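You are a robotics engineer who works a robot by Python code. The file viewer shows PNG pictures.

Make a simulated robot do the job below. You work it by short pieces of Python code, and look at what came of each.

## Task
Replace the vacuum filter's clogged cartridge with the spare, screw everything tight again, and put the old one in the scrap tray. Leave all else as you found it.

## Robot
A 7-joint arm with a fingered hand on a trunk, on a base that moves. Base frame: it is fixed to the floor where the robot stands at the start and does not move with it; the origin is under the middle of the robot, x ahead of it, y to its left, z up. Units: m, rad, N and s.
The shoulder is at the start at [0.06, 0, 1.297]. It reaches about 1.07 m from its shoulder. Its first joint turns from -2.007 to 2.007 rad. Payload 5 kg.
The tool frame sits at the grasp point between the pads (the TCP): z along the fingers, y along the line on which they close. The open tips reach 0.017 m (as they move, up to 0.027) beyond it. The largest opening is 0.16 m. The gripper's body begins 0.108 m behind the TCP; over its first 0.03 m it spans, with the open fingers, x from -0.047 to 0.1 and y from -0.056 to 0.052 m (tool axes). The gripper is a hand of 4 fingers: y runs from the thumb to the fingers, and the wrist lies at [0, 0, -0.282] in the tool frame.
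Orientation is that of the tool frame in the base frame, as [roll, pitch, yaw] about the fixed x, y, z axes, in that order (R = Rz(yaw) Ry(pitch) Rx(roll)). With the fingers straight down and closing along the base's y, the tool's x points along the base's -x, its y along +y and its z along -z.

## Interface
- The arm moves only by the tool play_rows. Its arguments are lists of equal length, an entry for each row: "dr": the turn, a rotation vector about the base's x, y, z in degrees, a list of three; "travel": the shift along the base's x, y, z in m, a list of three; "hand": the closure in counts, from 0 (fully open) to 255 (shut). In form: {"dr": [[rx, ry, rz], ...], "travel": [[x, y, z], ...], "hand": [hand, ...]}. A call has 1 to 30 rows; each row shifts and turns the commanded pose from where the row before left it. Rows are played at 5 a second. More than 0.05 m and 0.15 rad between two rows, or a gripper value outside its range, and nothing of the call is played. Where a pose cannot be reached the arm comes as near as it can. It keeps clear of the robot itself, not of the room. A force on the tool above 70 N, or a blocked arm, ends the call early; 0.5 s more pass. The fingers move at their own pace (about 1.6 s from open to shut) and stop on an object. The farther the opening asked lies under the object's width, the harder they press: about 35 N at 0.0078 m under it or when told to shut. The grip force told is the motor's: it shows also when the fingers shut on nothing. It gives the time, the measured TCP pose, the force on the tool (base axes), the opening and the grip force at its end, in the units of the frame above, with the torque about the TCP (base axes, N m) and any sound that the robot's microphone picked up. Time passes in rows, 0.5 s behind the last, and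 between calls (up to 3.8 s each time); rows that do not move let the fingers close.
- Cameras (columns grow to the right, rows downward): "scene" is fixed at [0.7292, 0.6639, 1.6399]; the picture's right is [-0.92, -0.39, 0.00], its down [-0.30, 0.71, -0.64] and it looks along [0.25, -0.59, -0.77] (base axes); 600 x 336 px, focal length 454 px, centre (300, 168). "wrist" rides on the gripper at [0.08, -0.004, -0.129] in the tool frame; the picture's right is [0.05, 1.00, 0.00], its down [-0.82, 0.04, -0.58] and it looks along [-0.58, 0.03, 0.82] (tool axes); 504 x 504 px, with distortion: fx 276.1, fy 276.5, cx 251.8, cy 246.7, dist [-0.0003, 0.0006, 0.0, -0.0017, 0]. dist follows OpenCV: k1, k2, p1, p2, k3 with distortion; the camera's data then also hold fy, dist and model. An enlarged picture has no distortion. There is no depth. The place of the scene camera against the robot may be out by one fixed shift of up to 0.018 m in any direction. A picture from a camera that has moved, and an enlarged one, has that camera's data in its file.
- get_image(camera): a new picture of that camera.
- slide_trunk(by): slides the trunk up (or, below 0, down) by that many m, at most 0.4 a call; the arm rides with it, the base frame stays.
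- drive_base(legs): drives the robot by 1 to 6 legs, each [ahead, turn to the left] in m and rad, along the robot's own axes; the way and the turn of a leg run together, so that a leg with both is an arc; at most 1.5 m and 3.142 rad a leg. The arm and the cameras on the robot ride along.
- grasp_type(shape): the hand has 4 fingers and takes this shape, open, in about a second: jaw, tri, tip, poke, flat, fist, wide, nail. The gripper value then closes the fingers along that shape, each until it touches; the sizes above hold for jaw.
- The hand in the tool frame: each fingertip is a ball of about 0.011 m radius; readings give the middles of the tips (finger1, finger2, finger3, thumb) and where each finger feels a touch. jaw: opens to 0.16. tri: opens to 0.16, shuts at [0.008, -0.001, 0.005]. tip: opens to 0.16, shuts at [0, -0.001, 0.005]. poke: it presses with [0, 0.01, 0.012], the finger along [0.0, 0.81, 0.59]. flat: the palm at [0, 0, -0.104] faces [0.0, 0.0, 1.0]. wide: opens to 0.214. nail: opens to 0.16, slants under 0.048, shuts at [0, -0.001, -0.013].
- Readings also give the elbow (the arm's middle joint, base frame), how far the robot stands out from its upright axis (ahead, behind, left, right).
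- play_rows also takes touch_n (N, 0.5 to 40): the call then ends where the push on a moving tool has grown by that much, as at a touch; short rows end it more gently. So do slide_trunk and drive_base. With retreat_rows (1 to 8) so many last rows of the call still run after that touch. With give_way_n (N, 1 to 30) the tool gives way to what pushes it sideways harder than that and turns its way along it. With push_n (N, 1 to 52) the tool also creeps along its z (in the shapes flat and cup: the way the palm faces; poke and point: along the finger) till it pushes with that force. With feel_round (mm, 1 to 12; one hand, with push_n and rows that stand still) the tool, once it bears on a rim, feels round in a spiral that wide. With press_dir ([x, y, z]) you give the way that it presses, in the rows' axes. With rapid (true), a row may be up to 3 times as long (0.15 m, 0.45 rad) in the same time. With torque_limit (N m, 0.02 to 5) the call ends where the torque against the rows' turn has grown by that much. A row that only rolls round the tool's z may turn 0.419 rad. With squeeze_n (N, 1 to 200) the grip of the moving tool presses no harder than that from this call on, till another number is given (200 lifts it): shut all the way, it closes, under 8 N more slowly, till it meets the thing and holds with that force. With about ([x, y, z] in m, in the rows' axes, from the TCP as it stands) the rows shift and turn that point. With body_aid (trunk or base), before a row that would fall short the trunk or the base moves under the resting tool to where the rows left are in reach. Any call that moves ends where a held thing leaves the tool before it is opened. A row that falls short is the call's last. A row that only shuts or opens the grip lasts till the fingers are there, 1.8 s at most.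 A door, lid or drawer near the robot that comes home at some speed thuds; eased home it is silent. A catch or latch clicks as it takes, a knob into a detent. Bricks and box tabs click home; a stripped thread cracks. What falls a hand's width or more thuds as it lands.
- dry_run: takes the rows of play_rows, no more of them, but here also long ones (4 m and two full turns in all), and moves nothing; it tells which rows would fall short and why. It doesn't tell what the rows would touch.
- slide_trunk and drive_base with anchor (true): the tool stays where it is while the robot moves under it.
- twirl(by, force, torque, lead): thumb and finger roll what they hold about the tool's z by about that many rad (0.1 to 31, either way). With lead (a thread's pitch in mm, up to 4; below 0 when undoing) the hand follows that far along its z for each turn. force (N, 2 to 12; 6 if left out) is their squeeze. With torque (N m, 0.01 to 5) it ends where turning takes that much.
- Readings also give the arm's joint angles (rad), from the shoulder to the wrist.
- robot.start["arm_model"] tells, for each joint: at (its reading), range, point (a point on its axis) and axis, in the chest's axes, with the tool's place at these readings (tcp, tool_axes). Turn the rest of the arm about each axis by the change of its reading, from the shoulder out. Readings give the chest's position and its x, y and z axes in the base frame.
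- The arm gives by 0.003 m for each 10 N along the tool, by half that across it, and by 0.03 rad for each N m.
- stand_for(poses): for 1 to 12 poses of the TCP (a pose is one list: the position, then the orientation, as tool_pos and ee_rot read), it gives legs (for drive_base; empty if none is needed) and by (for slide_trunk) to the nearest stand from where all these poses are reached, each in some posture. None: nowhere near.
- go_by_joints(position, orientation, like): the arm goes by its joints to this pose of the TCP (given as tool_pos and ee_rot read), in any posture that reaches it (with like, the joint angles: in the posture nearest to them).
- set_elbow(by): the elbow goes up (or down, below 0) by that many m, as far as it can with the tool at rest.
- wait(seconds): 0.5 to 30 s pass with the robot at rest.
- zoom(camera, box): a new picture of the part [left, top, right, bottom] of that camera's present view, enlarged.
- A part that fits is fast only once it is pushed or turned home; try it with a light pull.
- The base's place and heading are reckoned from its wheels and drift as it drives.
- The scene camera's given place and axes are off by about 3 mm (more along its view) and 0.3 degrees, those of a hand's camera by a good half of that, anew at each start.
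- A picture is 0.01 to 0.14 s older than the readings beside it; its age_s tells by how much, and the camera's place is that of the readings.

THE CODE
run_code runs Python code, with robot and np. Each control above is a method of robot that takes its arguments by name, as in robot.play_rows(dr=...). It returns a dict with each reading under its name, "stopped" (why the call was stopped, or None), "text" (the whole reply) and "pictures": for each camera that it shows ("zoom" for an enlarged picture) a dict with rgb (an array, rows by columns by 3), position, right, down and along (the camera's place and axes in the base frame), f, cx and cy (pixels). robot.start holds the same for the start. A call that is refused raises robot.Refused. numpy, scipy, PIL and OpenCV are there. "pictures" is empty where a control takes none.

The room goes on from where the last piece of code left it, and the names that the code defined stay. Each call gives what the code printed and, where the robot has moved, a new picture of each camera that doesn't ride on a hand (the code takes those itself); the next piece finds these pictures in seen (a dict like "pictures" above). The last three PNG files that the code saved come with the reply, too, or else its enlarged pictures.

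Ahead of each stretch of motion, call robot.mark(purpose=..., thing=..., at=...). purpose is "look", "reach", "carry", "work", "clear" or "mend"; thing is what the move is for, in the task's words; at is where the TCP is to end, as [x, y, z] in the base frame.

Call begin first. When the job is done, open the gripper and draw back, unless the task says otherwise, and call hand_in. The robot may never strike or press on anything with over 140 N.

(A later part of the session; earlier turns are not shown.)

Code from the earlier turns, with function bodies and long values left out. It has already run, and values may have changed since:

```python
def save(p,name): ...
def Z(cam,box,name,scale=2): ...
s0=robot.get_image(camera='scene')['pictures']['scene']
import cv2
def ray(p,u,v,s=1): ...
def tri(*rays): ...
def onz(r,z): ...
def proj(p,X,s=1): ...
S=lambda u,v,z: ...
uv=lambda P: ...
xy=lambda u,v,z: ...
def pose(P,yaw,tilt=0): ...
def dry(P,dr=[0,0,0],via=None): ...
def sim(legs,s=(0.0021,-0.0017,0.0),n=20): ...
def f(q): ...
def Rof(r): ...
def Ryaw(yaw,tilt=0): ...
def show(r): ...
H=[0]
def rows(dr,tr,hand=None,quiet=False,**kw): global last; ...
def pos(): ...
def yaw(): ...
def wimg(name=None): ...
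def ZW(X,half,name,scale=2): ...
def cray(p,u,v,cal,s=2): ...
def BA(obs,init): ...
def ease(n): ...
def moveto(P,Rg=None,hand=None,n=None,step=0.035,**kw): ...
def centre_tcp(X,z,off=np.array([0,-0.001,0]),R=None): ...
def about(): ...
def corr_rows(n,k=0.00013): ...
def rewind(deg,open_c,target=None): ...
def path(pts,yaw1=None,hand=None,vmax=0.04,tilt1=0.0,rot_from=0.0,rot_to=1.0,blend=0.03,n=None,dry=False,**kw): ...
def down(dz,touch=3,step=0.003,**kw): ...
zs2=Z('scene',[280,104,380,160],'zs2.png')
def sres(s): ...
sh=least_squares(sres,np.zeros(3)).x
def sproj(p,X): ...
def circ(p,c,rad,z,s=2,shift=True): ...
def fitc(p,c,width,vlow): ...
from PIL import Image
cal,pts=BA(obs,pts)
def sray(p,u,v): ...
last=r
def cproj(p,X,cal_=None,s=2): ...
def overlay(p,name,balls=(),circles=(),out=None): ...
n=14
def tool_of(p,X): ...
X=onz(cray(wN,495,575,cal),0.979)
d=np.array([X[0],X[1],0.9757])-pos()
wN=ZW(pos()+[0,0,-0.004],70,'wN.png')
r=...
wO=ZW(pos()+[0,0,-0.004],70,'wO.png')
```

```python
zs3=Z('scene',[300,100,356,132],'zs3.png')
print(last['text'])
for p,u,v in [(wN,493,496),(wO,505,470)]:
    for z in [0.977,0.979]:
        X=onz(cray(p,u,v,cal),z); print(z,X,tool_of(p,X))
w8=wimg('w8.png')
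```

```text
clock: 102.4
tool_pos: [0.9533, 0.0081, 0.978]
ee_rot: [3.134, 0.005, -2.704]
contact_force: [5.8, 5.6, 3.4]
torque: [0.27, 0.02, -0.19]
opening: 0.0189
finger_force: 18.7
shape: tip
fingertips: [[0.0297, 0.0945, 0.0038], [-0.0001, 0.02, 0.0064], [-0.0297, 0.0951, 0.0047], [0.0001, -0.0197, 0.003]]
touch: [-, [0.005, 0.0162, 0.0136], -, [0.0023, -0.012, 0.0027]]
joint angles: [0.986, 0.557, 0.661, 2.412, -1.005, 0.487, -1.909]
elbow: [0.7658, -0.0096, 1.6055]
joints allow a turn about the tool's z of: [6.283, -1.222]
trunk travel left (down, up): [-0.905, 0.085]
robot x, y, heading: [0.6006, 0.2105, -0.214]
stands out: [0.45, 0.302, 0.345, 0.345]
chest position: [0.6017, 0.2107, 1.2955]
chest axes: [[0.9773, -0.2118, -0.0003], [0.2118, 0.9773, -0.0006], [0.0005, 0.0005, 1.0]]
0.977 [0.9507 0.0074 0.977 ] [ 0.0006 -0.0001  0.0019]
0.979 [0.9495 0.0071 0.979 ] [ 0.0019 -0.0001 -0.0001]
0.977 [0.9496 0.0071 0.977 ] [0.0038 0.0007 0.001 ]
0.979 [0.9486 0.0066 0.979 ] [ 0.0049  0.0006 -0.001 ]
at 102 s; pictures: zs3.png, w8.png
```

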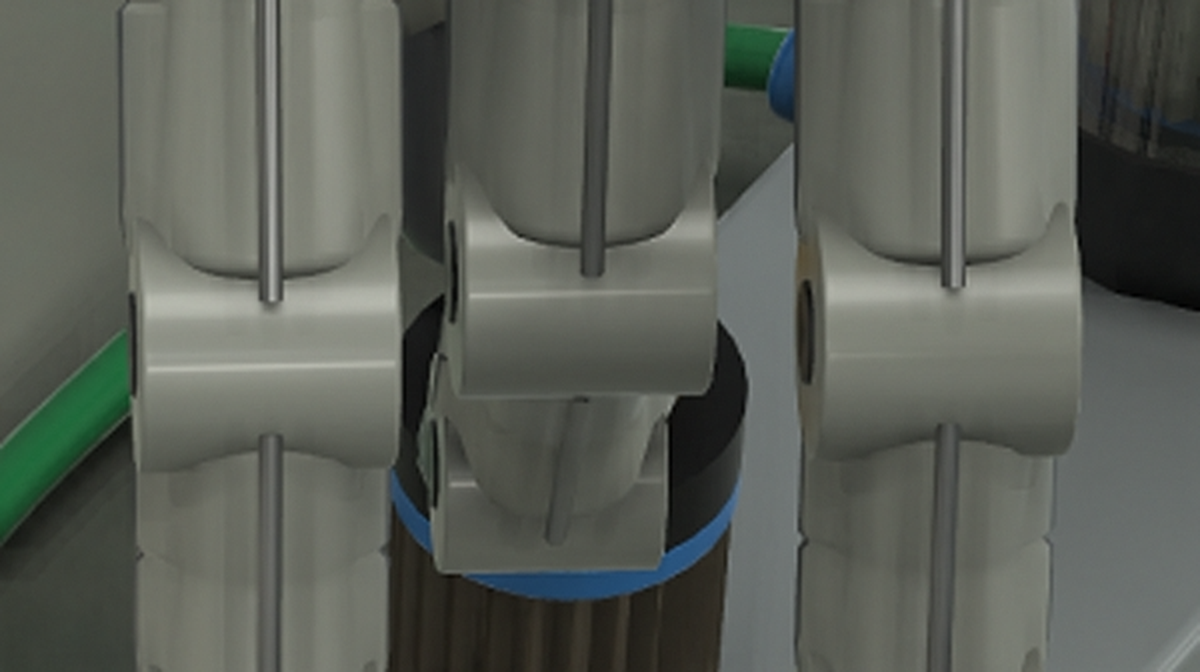

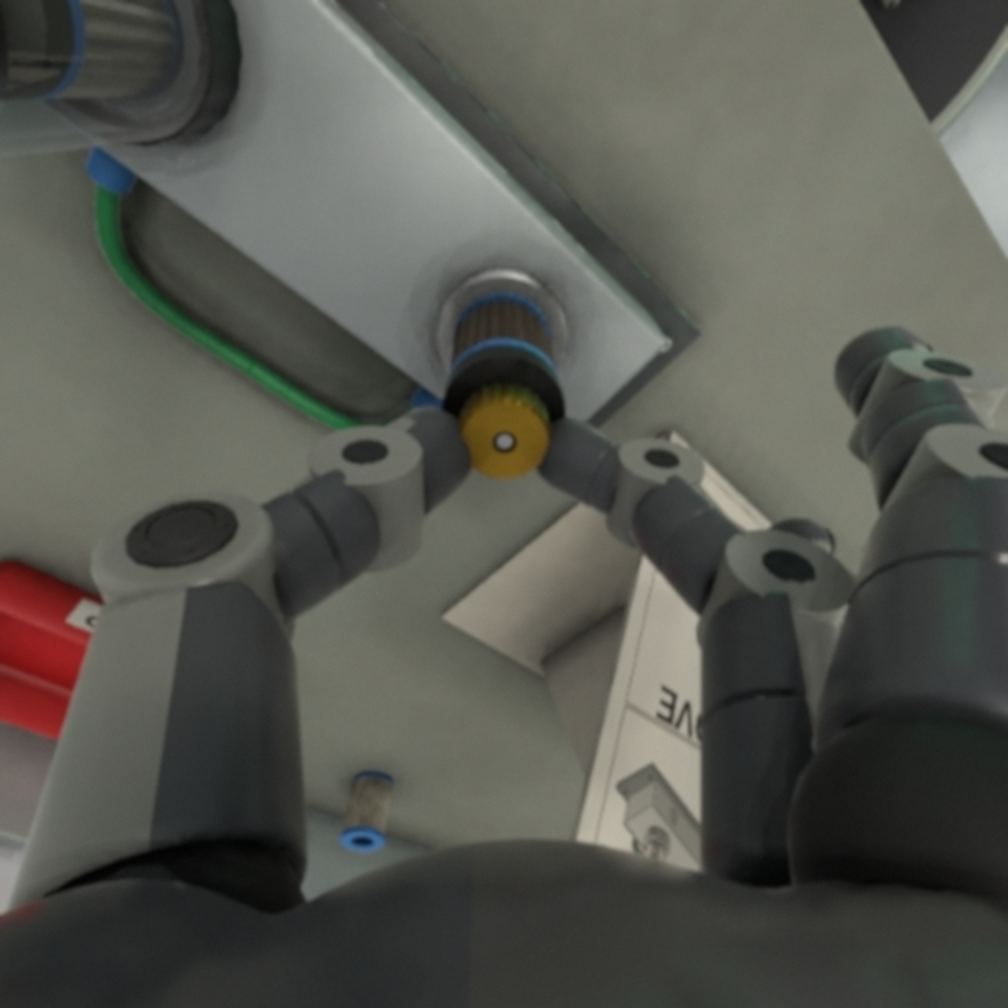

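```python
NA=np.array([0.9493,0.007,0.9785])
robot.mark(purpose='mend',thing='knurled nut',at=[0.9493,0.007,0.98])
r=rows([[0,0,0]],[[0,0,0]],hand=204)
d=np.array([NA[0],NA[1],0.9798])-pos(); print(d)
r=rows([[0,0,0]]*2,[d,[0,0,0]])
wN=ZW(pos()+[0,0,-0.004],70,'wN.png')
def find_hole(p,guess,rad=60,thr=None,dbg=False):
    """centre of the dark ring (hole in the brass nut) near guess, in 2x pixels"""
    im=np.array(Image.fromarray(np.asarray(p['rgb']).astype(np.uint8)).resize((1008,1008),Image.BICUBIC)).astype(float)
    brass=((im[...,0]-im[...,2])>55)
    n,lab,st,cen=cv2.connectedComponentsWithStats((~brass).astype(np.uint8))
    best=None
    for i in range(1,n):
        if 1200<st[i,4]<20000 and np.hypot(*(cen[i]-guess))<rad*2: 
            if best is None or st[i,4]>st[best,4]: best=i
    return None if best is None else cen[best]
c=find_hole(wN,cproj(wN,NA)); print(c)
X=onz(cray(wN,*c,cal),NA[2]); print(X,tool_of(wN,X))
```

```text
pos [0.9526, 0.0085, 0.9779] rot [3.129, 0.009, -2.709] F [-0.9, -0.3, 0.0] T [-0.02, 0.04, -0.01] open 0.0316 ff 0.0 stop None
  q [0.991, 0.56, 0.667, 2.409, -0.998, 0.49, -1.915] elbow [0.7646, -0.0098, 1.6091] tips [[0.0298, 0.1238, -0.0148], [-0.0002, 0.0261, 0.0063], [-0.0305, 0.1211, -0.0122], [0.0001, -0.0296, 0.0047]]
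   ['mean force: [0.22, -0.09, 0.31]', "joints allow a turn about the tool's z of: [6.283, -1.222]"]
[-0.0033 -0.0015  0.0019]
pos [0.9468, 0.0065, 0.9801] rot [3.136, 0.0, -2.701] F [-0.6, -0.2, 0.2] T [0.0, 0.03, 0.05] open 0.0316 ff 0.1 stop None
  q [0.995, 0.546, 0.66, 2.423, -1.009, 0.487, -1.918] elbow [0.7621, -0.0097, 1.611] tips [[0.0301, 0.1252, -0.0155], [-0.0002, 0.0261, 0.0063], [-0.0304, 0.1242, -0.0155], [0.0001, -0.0296, 0.0047]]
   ["joints allow a turn about the tool's z of: [6.283, -1.222]"]
[491.409  538.0786]
[0.9491 0.0075 0.9785] [-0.0025 -0.      0.0016]
at 105 s; pictures: scene, wN.png
```

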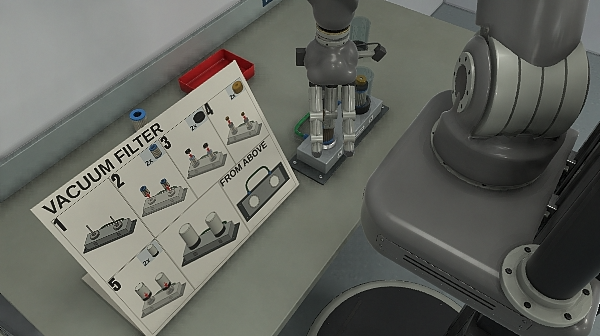

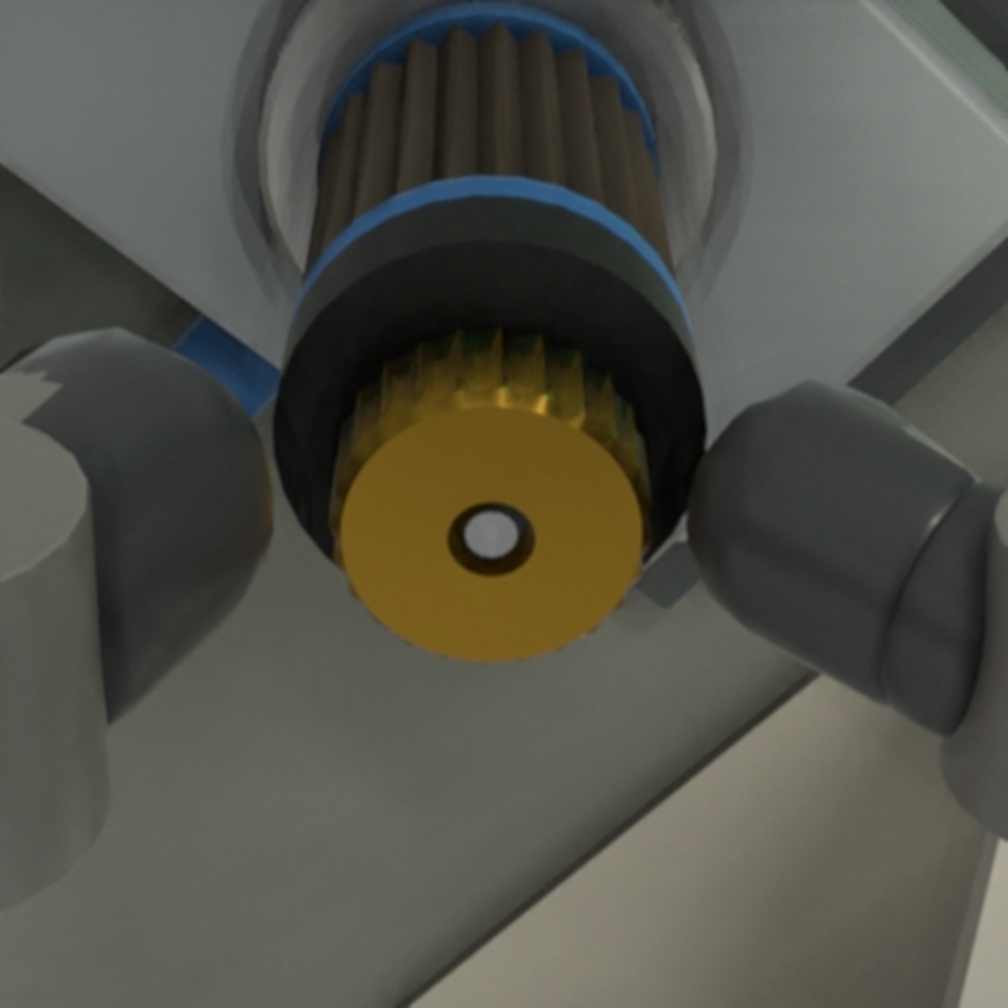

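```python
def nut_offset(ztop,name='wN.png'):
    p=ZW(pos()+[0,0,-0.004],70,name); c=find_hole(p,cproj(p,[NA[0],NA[1],ztop]),rad=80)
    X=onz(cray(p,*c,cal),ztop); print('hole px',c,'X',X,'tool',tool_of(p,X)); return p,X
d=X-pos(); d[2]=0
r=rows([[0,0,0]]*2,[d,[0,0,0]])
wN,X=nut_offset(NA[2])
```

```text
pos [0.9494, 0.0061, 0.979] rot [-3.138, 0.0, -2.7] F [1.0, 0.1, 0.1] T [0.04, 0.0, 0.0] open 0.0316 ff 0.0 stop None
  q [0.977, 0.543, 0.649, 2.424, -1.018, 0.478, -1.895] elbow [0.765, -0.0028, 1.6129] tips [[0.0301, 0.1252, -0.0155], [-0.0002, 0.0261, 0.0063], [-0.0304, 0.1242, -0.0155], [0.0001, -0.0296, 0.0047]]
   ["joints allow a turn about the tool's z of: [6.283, -1.222]"]
hole px [513.7758 510.3402] X [0.9482 0.0075 0.9785] tool [0.0005 0.0018 0.0005]
at 106 s; pictures: scene, wN.png
```

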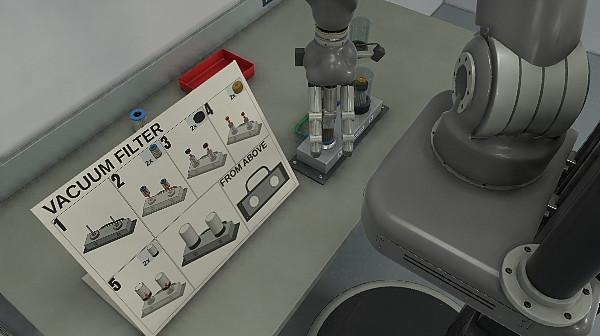

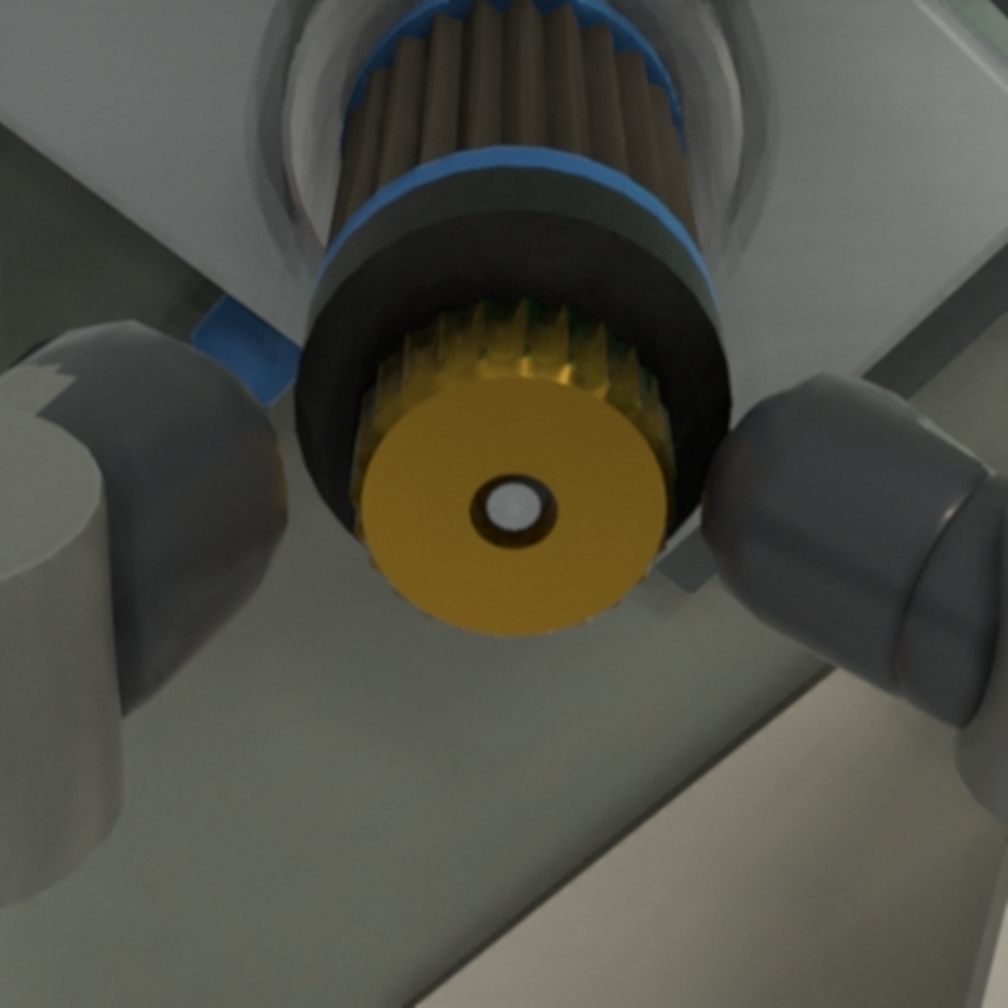

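```python
robot.mark(purpose='work',thing='unscrew the knurled nut',at=[0.9493,0.007,0.985])
r=robot.twirl(by=-6.3,force=12,torque=0.6,lead=-1.0); last=r; print(r['text'])
wN,X=nut_offset(NA[2])
```

```text
clock: 156.6
tool_pos: [0.9628, -0.0138, 0.9815]
ee_rot: [3.122, -0.007, 1.833]
contact_force: [0.9, -0.9, 0.7]
mean force: [-0.79, -1.3, -0.07]
torque: [-0.03, -0.01, 0.04]
opening: 0.0011
finger_force: 34.9
shape: tip
fingertips: [[0.0298, 0.0952, 0.0052], [-0.0006, 0.003, 0.0019], [-0.03, 0.0951, 0.0041], [0.0004, -0.0128, 0.004]]
joint angles: [0.663, 0.48, 0.272, 2.361, -0.428, 0.377, -0.677]
elbow: [0.8071, 0.0394, 1.621]
trunk travel left (down, up): [-0.905, 0.085]
robot x, y, heading: [0.6006, 0.2105, -0.214]
stands out: [0.517, 0.302, 0.345, 0.345]
chest position: [0.601, 0.2113, 1.2956]
chest axes: [[0.9773, -0.2119, -0.0001], [0.2119, 0.9773, 0.0001], [0.0, -0.0001, 1.0]]
fingers rolled: -4.067
strokes: 4
stopped: the grip shut on nothing
hole px [382.8882 207.0044] X [0.9482 0.0066 0.9785] tool [ 0.0235 -0.0089  0.003 ]
at 157 s; pictures: scene, wN.png
```

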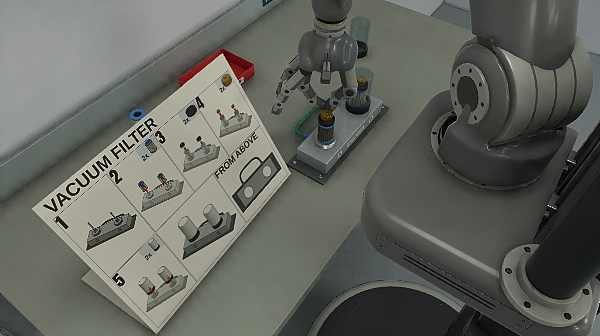

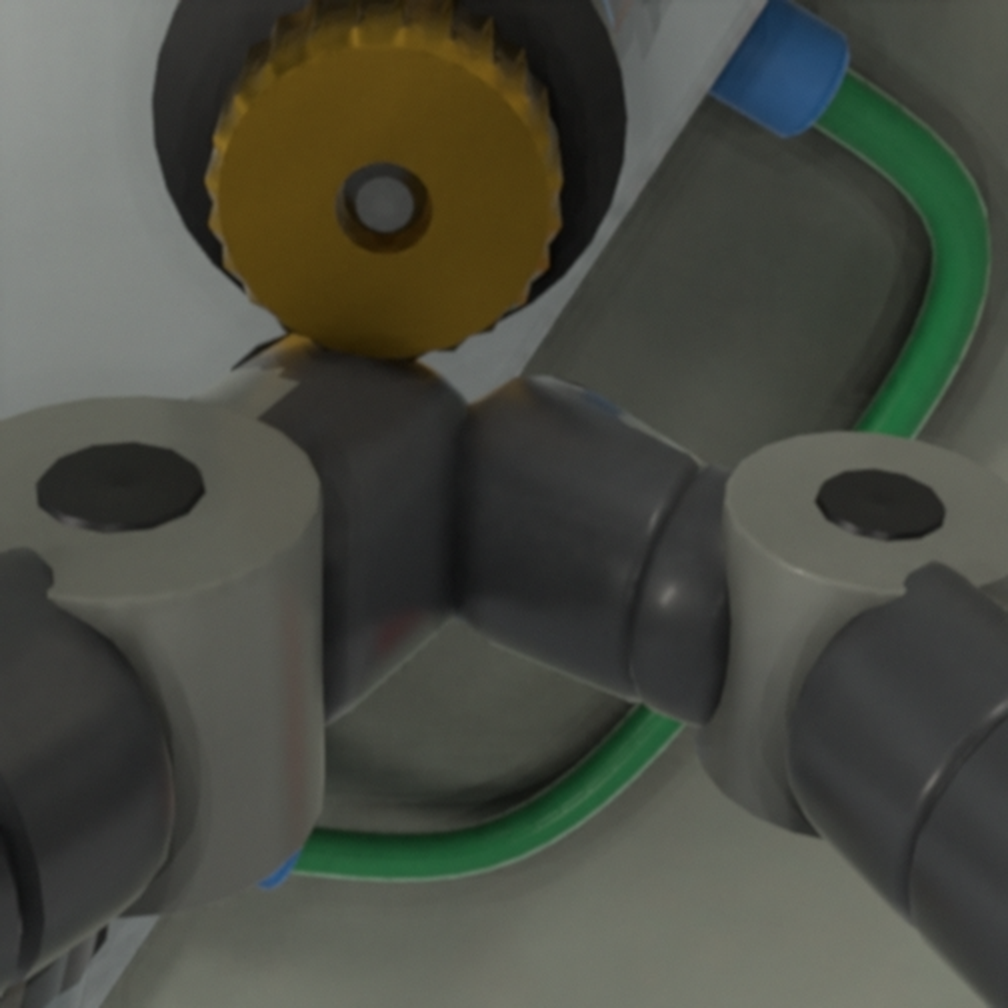

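```python
H[0]=255
s2=robot.get_image(camera='scene')['pictures']['scene']
Image.fromarray(s2['rgb']).resize((1800,1008),Image.LANCZOS).save('s2.png')
zs4=Z('scene',[280,104,380,160],'zs4.png')
w9=wimg('w9.png')
```

```text
at 157 s; pictures: s2.png, zs4.png, w9.png
```

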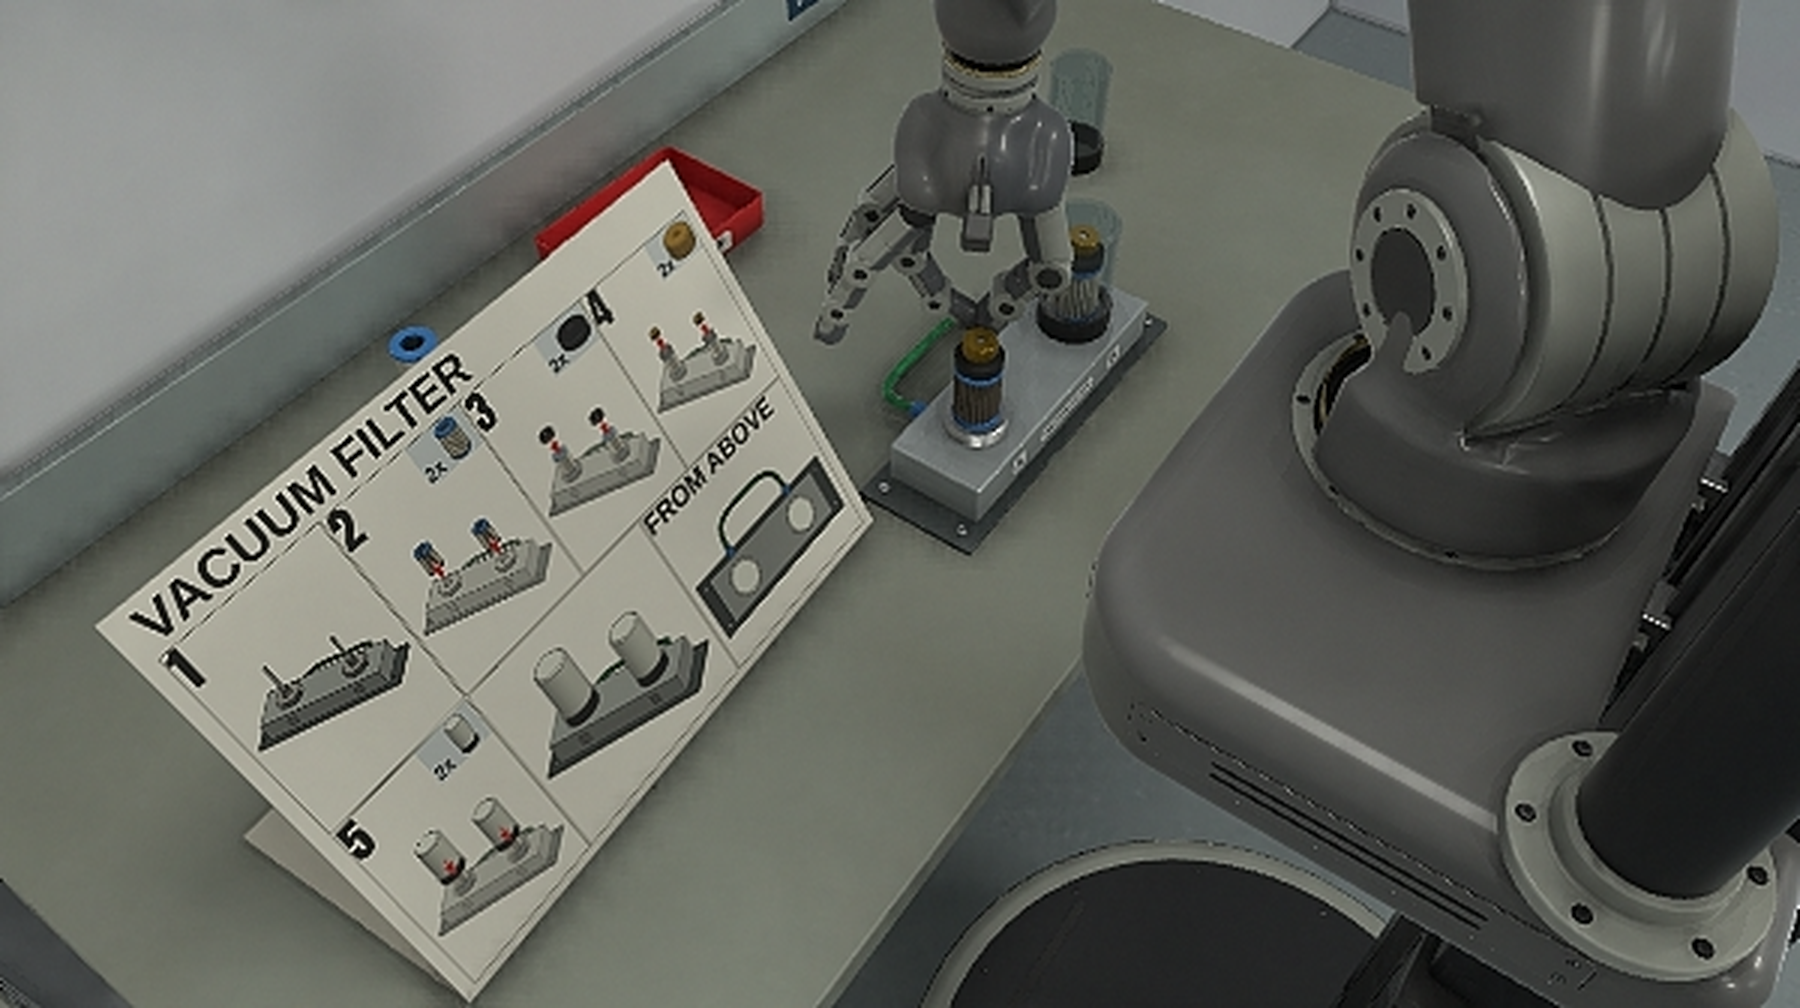

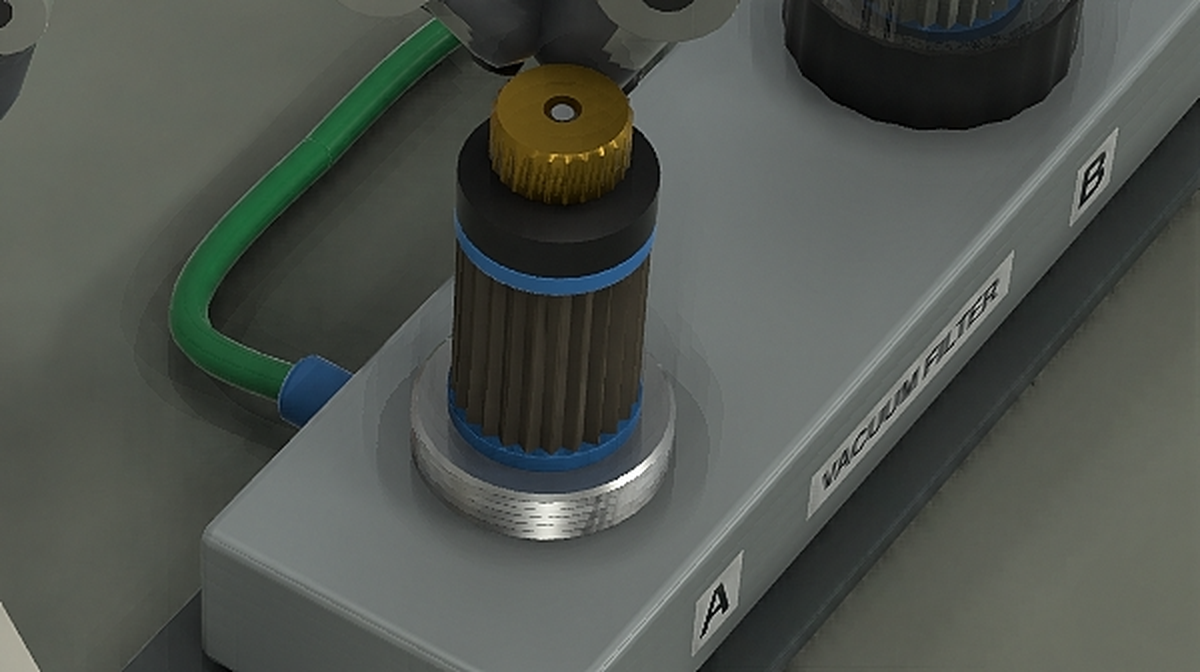

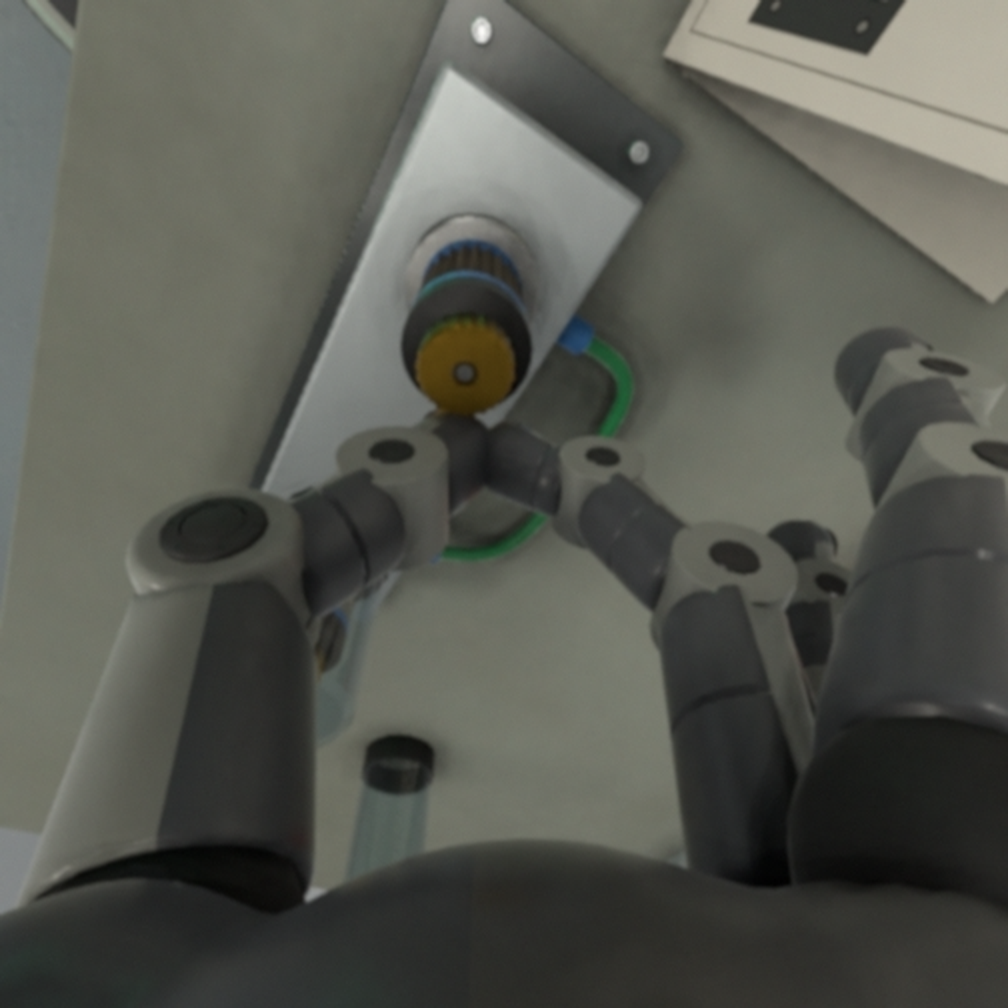

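```python
S2=lambda u,v,z: onz(ray(s2,u,v,3),z-sh[2])+sh
S0=lambda u,v,z: onz(ray(s0,u,v,3),z-sh[2])+sh
zt=0.8515
for nm,a,b,z in [('front right',(898,552),(873,520),zt),('top right',(706,181),(668,160),1.108),('top left',(92,628),(97,626),1.108),('back left',(247,836),(246,838),zt)]:
    p,q=S0(*a,z),S2(*b,z); print(nm,uv(p),uv(q),np.linalg.norm(p-q))
a=np.asarray(zs2['rgb']).astype(float); b=np.asarray(zs4['rgb']).astype(float)
crop=lambda x:np.array(Image.fromarray(x[20:160,220:340].astype(np.uint8)).resize((600,700),Image.LANCZOS))
Image.fromarray(np.hstack([crop(a),crop(b),crop(np.clip(np.abs(a-b)*4,0,255))])).save('cmp.png')
```

```text
front right [0.9216 0.3178 0.8515] [0.9541 0.3041 0.8515] 0.03522856028761698
top right [1.0745 0.3095 1.108 ] [1.1084 0.307  1.108 ] 0.03395883166279958
top left [1.0877 0.7337 1.108 ] [1.0868 0.7317 1.108 ] 0.002220276137025854
back left [1.1226 0.7338 0.8515] [1.122  0.735  0.8515] 0.0013597227220710649
at 157 s; pictures: cmp.png
```

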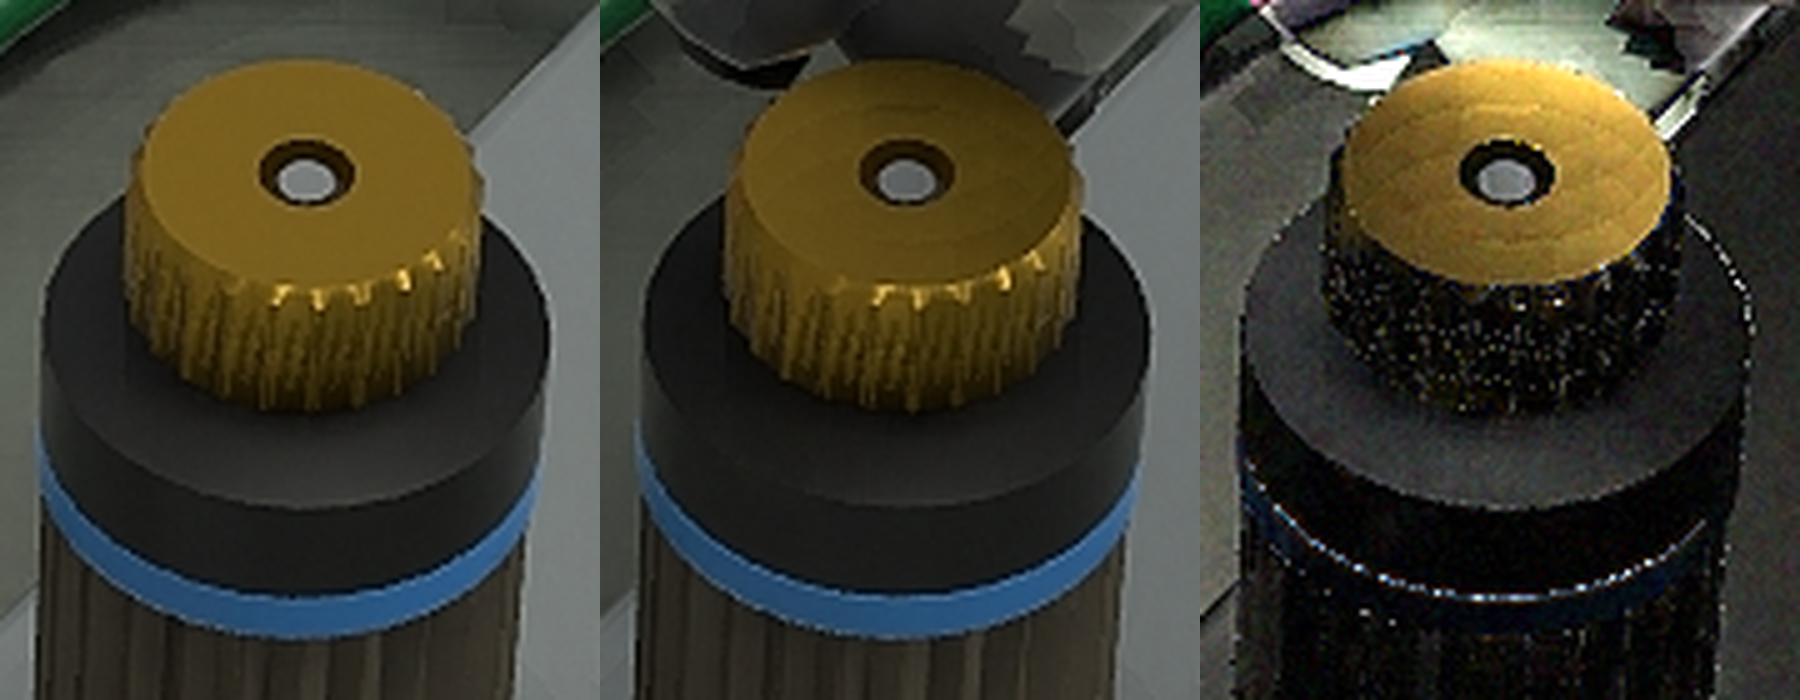

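```python
robot.mark(purpose='mend',thing='knurled nut',at=[0.949,0.007,0.9805])
r=rows([[0,0,0]]*3,[[0,0,0.004],[0,0,0.010],[0,0,0.008]],hand=[255,245,235])
r=robot.grasp_type(shape='jaw'); last=r; H[0]=0; show(r)
NA=np.array([0.9487,0.007,0.9785])
r=moveto([NA[0],NA[1],1.008],Ryaw(yaw()),hand=150,n=5)
r=rows([[0,0,0]],[[0,0,0]],hand=198)
r=moveto([NA[0],NA[1],0.9808],Ryaw(yaw()),n=5)
wN,X=nut_offset(NA[2])
```

```text
pos [0.9608, -0.0148, 1.0046] rot [3.123, -0.006, 1.837] F [-0.7, -0.1, 0.2] T [0.02, 0.02, -0.01] open 0.0133 ff 0.0 stop None
  q [0.705, 0.419, 0.319, 2.368, -0.403, 0.443, -0.731] elbow [0.7834, 0.0531, 1.6339] tips [[0.0297, 0.1226, -0.0139], [-0.0004, 0.0161, 0.0056], [-0.0305, 0.1157, -0.0075], [-0.0005, -0.0179, 0.0041]]
   ["joints allow a turn about the tool's z of: [5.76, -2.793]"]
pos [0.9609, -0.015, 1.0044] rot [3.124, -0.011, 1.835] F [0.6, -0.7, -0.2] T [0.01, 0.03, 0.01] open 0.1598 ff 0.1 stop None
  q [0.705, 0.419, 0.319, 2.367, -0.403, 0.443, -0.731] elbow [0.7848, 0.0517, 1.6333] tips [[0.03, 0.092, 0.0066], [0.0, 0.0877, 0.0075], [-0.0297, 0.0923, 0.0067], [0.0004, -0.0898, 0.0064]]
pos [0.9495, 0.0095, 1.0077] rot [-3.14, 0.005, 1.833] F [0.8, 0.4, 0.4] T [-0.02, 0.01, -0.03] open 0.0914 ff 0.1 stop None
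  q [0.634, 0.374, 0.295, 2.429, -0.421, 0.424, -0.649] elbow [0.7835, 0.0737, 1.6429] tips [[0.0295, 0.0494, 0.0056], [0.0007, 0.0499, 0.0064], [-0.0301, 0.0499, 0.0061], [-0.0002, -0.0636, 0.0036]]
   ["joints allow a turn about the tool's z of: [5.76, -2.967]"]
pos [0.9495, 0.0096, 1.0077] rot [-3.14, 0.005, 1.835] F [0.4, 0.8, 0.3] T [-0.02, -0.02, 0.02] open 0.0367 ff 0.0 stop None
  q [0.634, 0.374, 0.295, 2.429, -0.421, 0.424, -0.649] elbow [0.7835, 0.0737, 1.6429] tips [[0.03, 0.0277, 0.0056], [0.0002, 0.0286, 0.0052], [-0.0299, 0.0278, 0.006], [0.0001, -0.03, 0.0044]]
   ['mean force: [-0.17, -0.01, -0.01]', "joints allow a turn about the tool's z of: [5.76, -2.967]"]
pos [0.9493, 0.0057, 0.9812] rot [3.135, 0.0, 1.833] F [-0.3, -0.1, 0.7] T [0.01, -0.04, 0.02] open 0.0374 ff 0.0 stop None
  q [0.6, 0.452, 0.243, 2.423, -0.447, 0.335, -0.595] elbow [0.807, 0.0566, 1.6245] tips [[0.03, 0.0277, 0.0056], [0.0002, 0.0286, 0.0052], [-0.0299, 0.0278, 0.006], [-0.0003, -0.0314, 0.0041]]
   ["joints allow a turn about the tool's z of: [5.411, -2.967]"]
hole px [480.3594 503.8179] X [0.9483 0.0048 0.9785] tool [-0.0006 -0.0012  0.0027]
at 163 s; pictures: scene, wN.png
```

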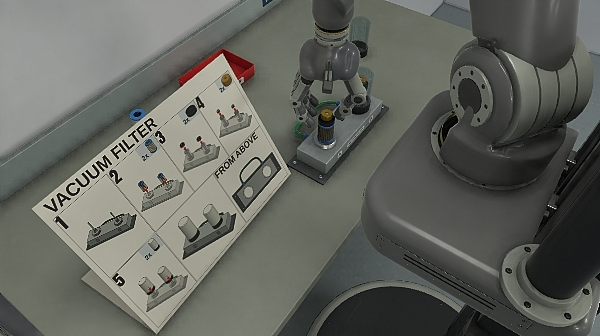

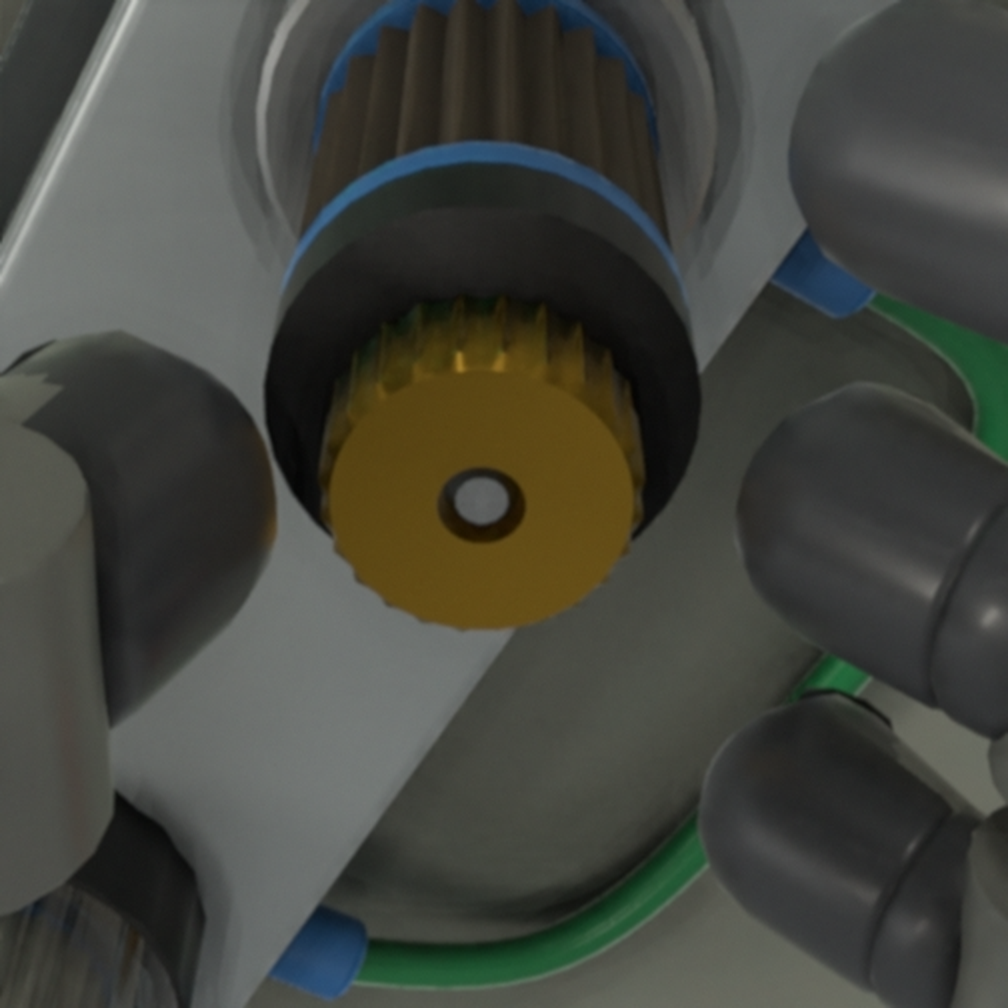

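```python
zs5=Z('scene',[300,96,356,128],'zs5.png')
r=rows([[0,0,0]]*4,[[0,0,0]]*4,hand=255,squeeze_n=200)
zs6=Z('scene',[300,96,356,128],'zs6.png')
wN,X=nut_offset(0.980)
```

```text
pos [0.9495, 0.006, 0.9811] rot [3.135, 0.0, 1.833] F [0.1, -0.3, 0.2] T [-0.02, 0.03, 0.02] open 0.0183 ff 0.1 stop None
  q [0.6, 0.452, 0.243, 2.423, -0.445, 0.335, -0.595] elbow [0.8056, 0.055, 1.6234] tips [[0.0301, 0.0076, 0.0064], [0.0003, 0.0192, 0.0065], [-0.0298, 0.0065, 0.0058], [-0.0005, -0.0281, 0.0043]]
   ['mean force: [0.24, -0.09, 0.02]', 'touch: [-, [-0.0008, 0.0095, 0.0051], -, -]', "joints allow a turn about the tool's z of: [5.411, -2.967]"]
hole px [468.7509 507.4937] X [0.9478 0.0057 0.98  ] tool [ 0.0001 -0.0018  0.0011]
at 165 s; pictures: scene, zs5.png, zs6.png, wN.png
```

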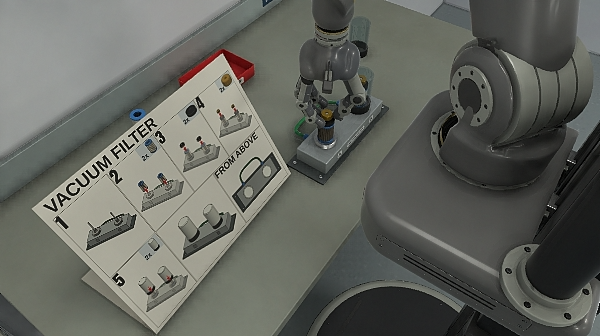

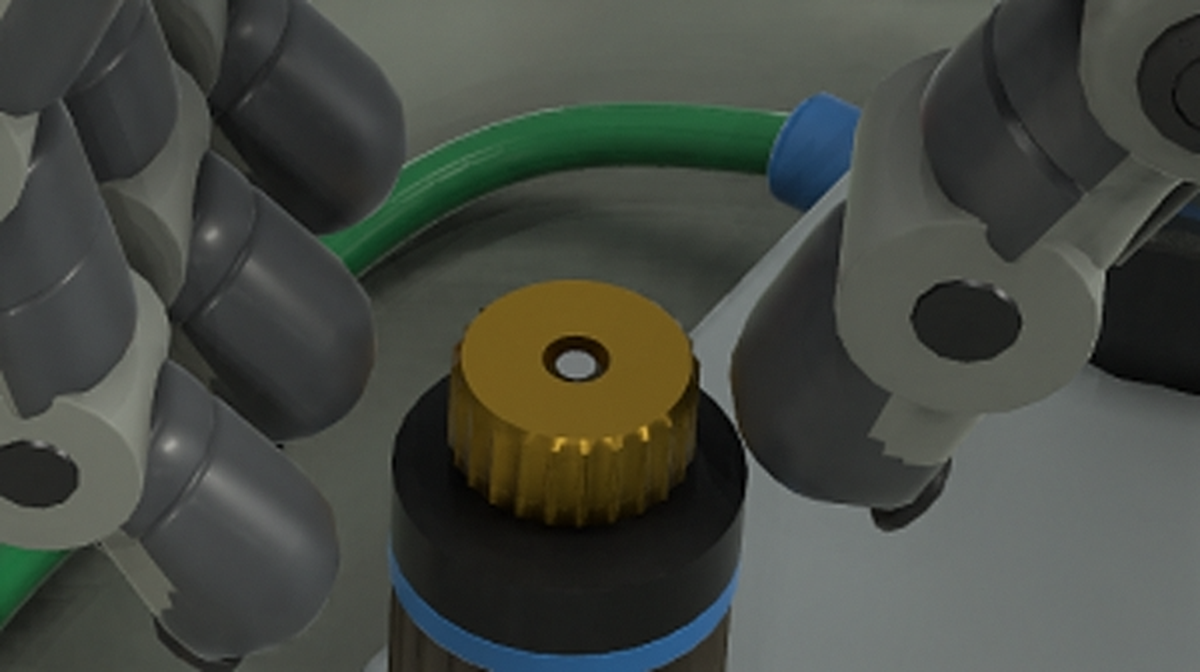

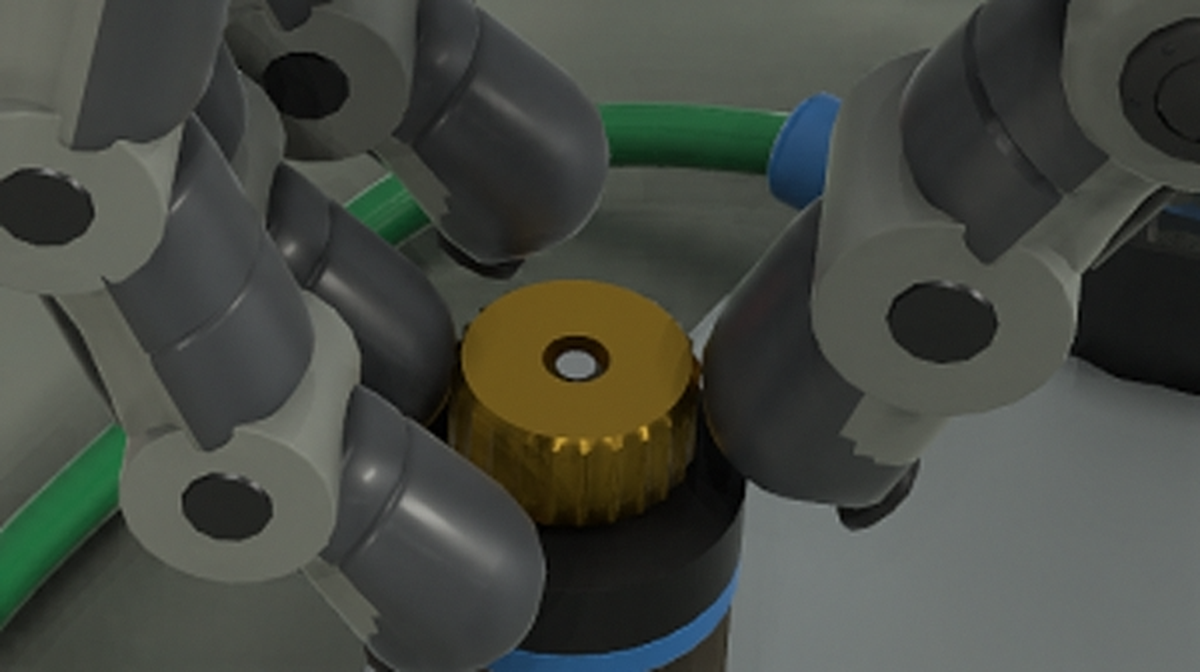

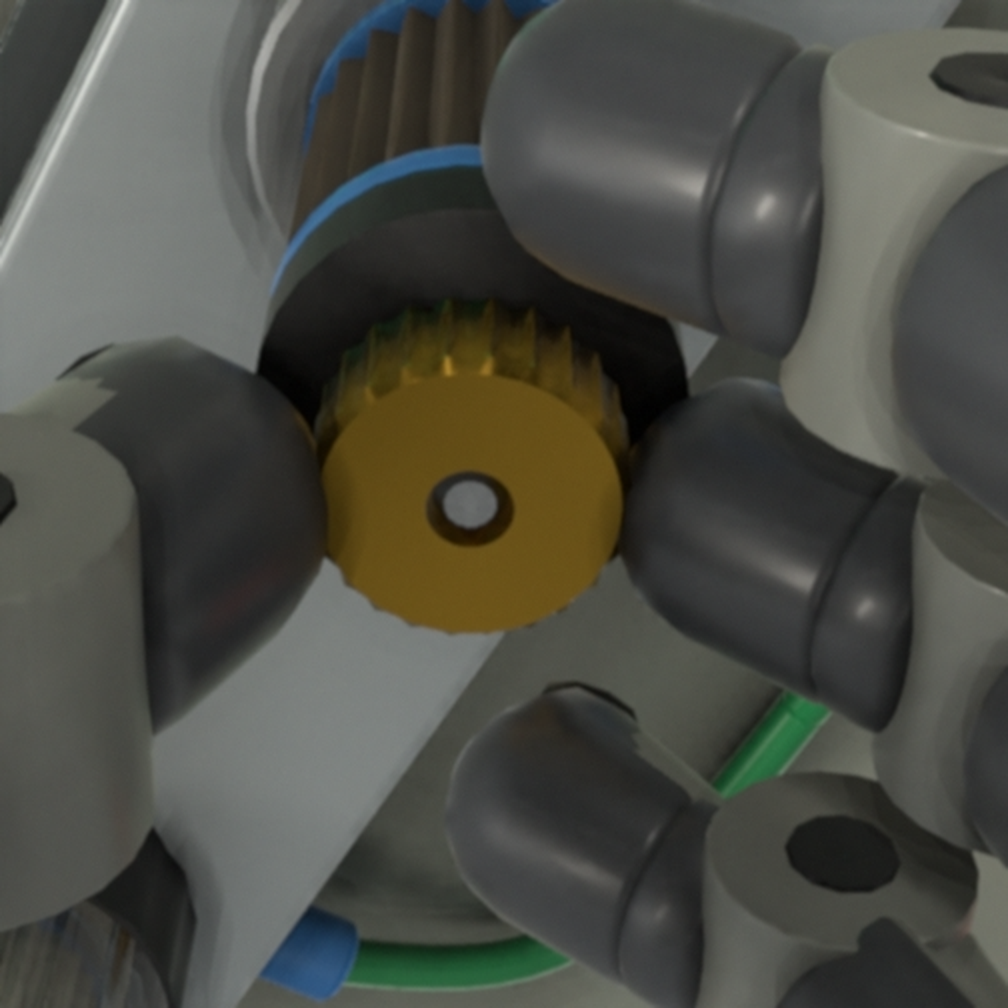

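```python
r=rows([[0,0,0]]*5,[[0,0,0]]*5,hand=255)
zs6=Z('scene',[300,96,356,128],'zs6.png')
wN,X=nut_offset(0.980)
```

```text
pos [0.9453, 0.005, 0.9793] rot [3.134, -0.002, 1.833] F [-8.2, -4.2, -0.6] T [0.03, -0.14, 0.07] open 0.0112 ff 35.3 stop None
  q [0.607, 0.452, 0.243, 2.428, -0.445, 0.33, -0.6] elbow [0.8044, 0.0557, 1.6257] tips [[0.0302, -0.0093, -0.0014], [0.0001, 0.0207, 0.0063], [-0.0301, -0.01, -0.0022], [0.0008, -0.0204, 0.0014]]
   ['mean force: [-5.91, -2.87, 0.18]', 'touch: [-, [0.0005, 0.0132, 0.0072], -, [0.001, -0.0108, 0.002]]', "joints allow a turn about the tool's z of: [5.411, -2.967]"]
hole px [545.7544 521.3942] X [0.949  0.0065 0.98  ] tool [ 0.0005  0.004  -0.0007]
at 166 s; pictures: scene, zs6.png, wN.png
```

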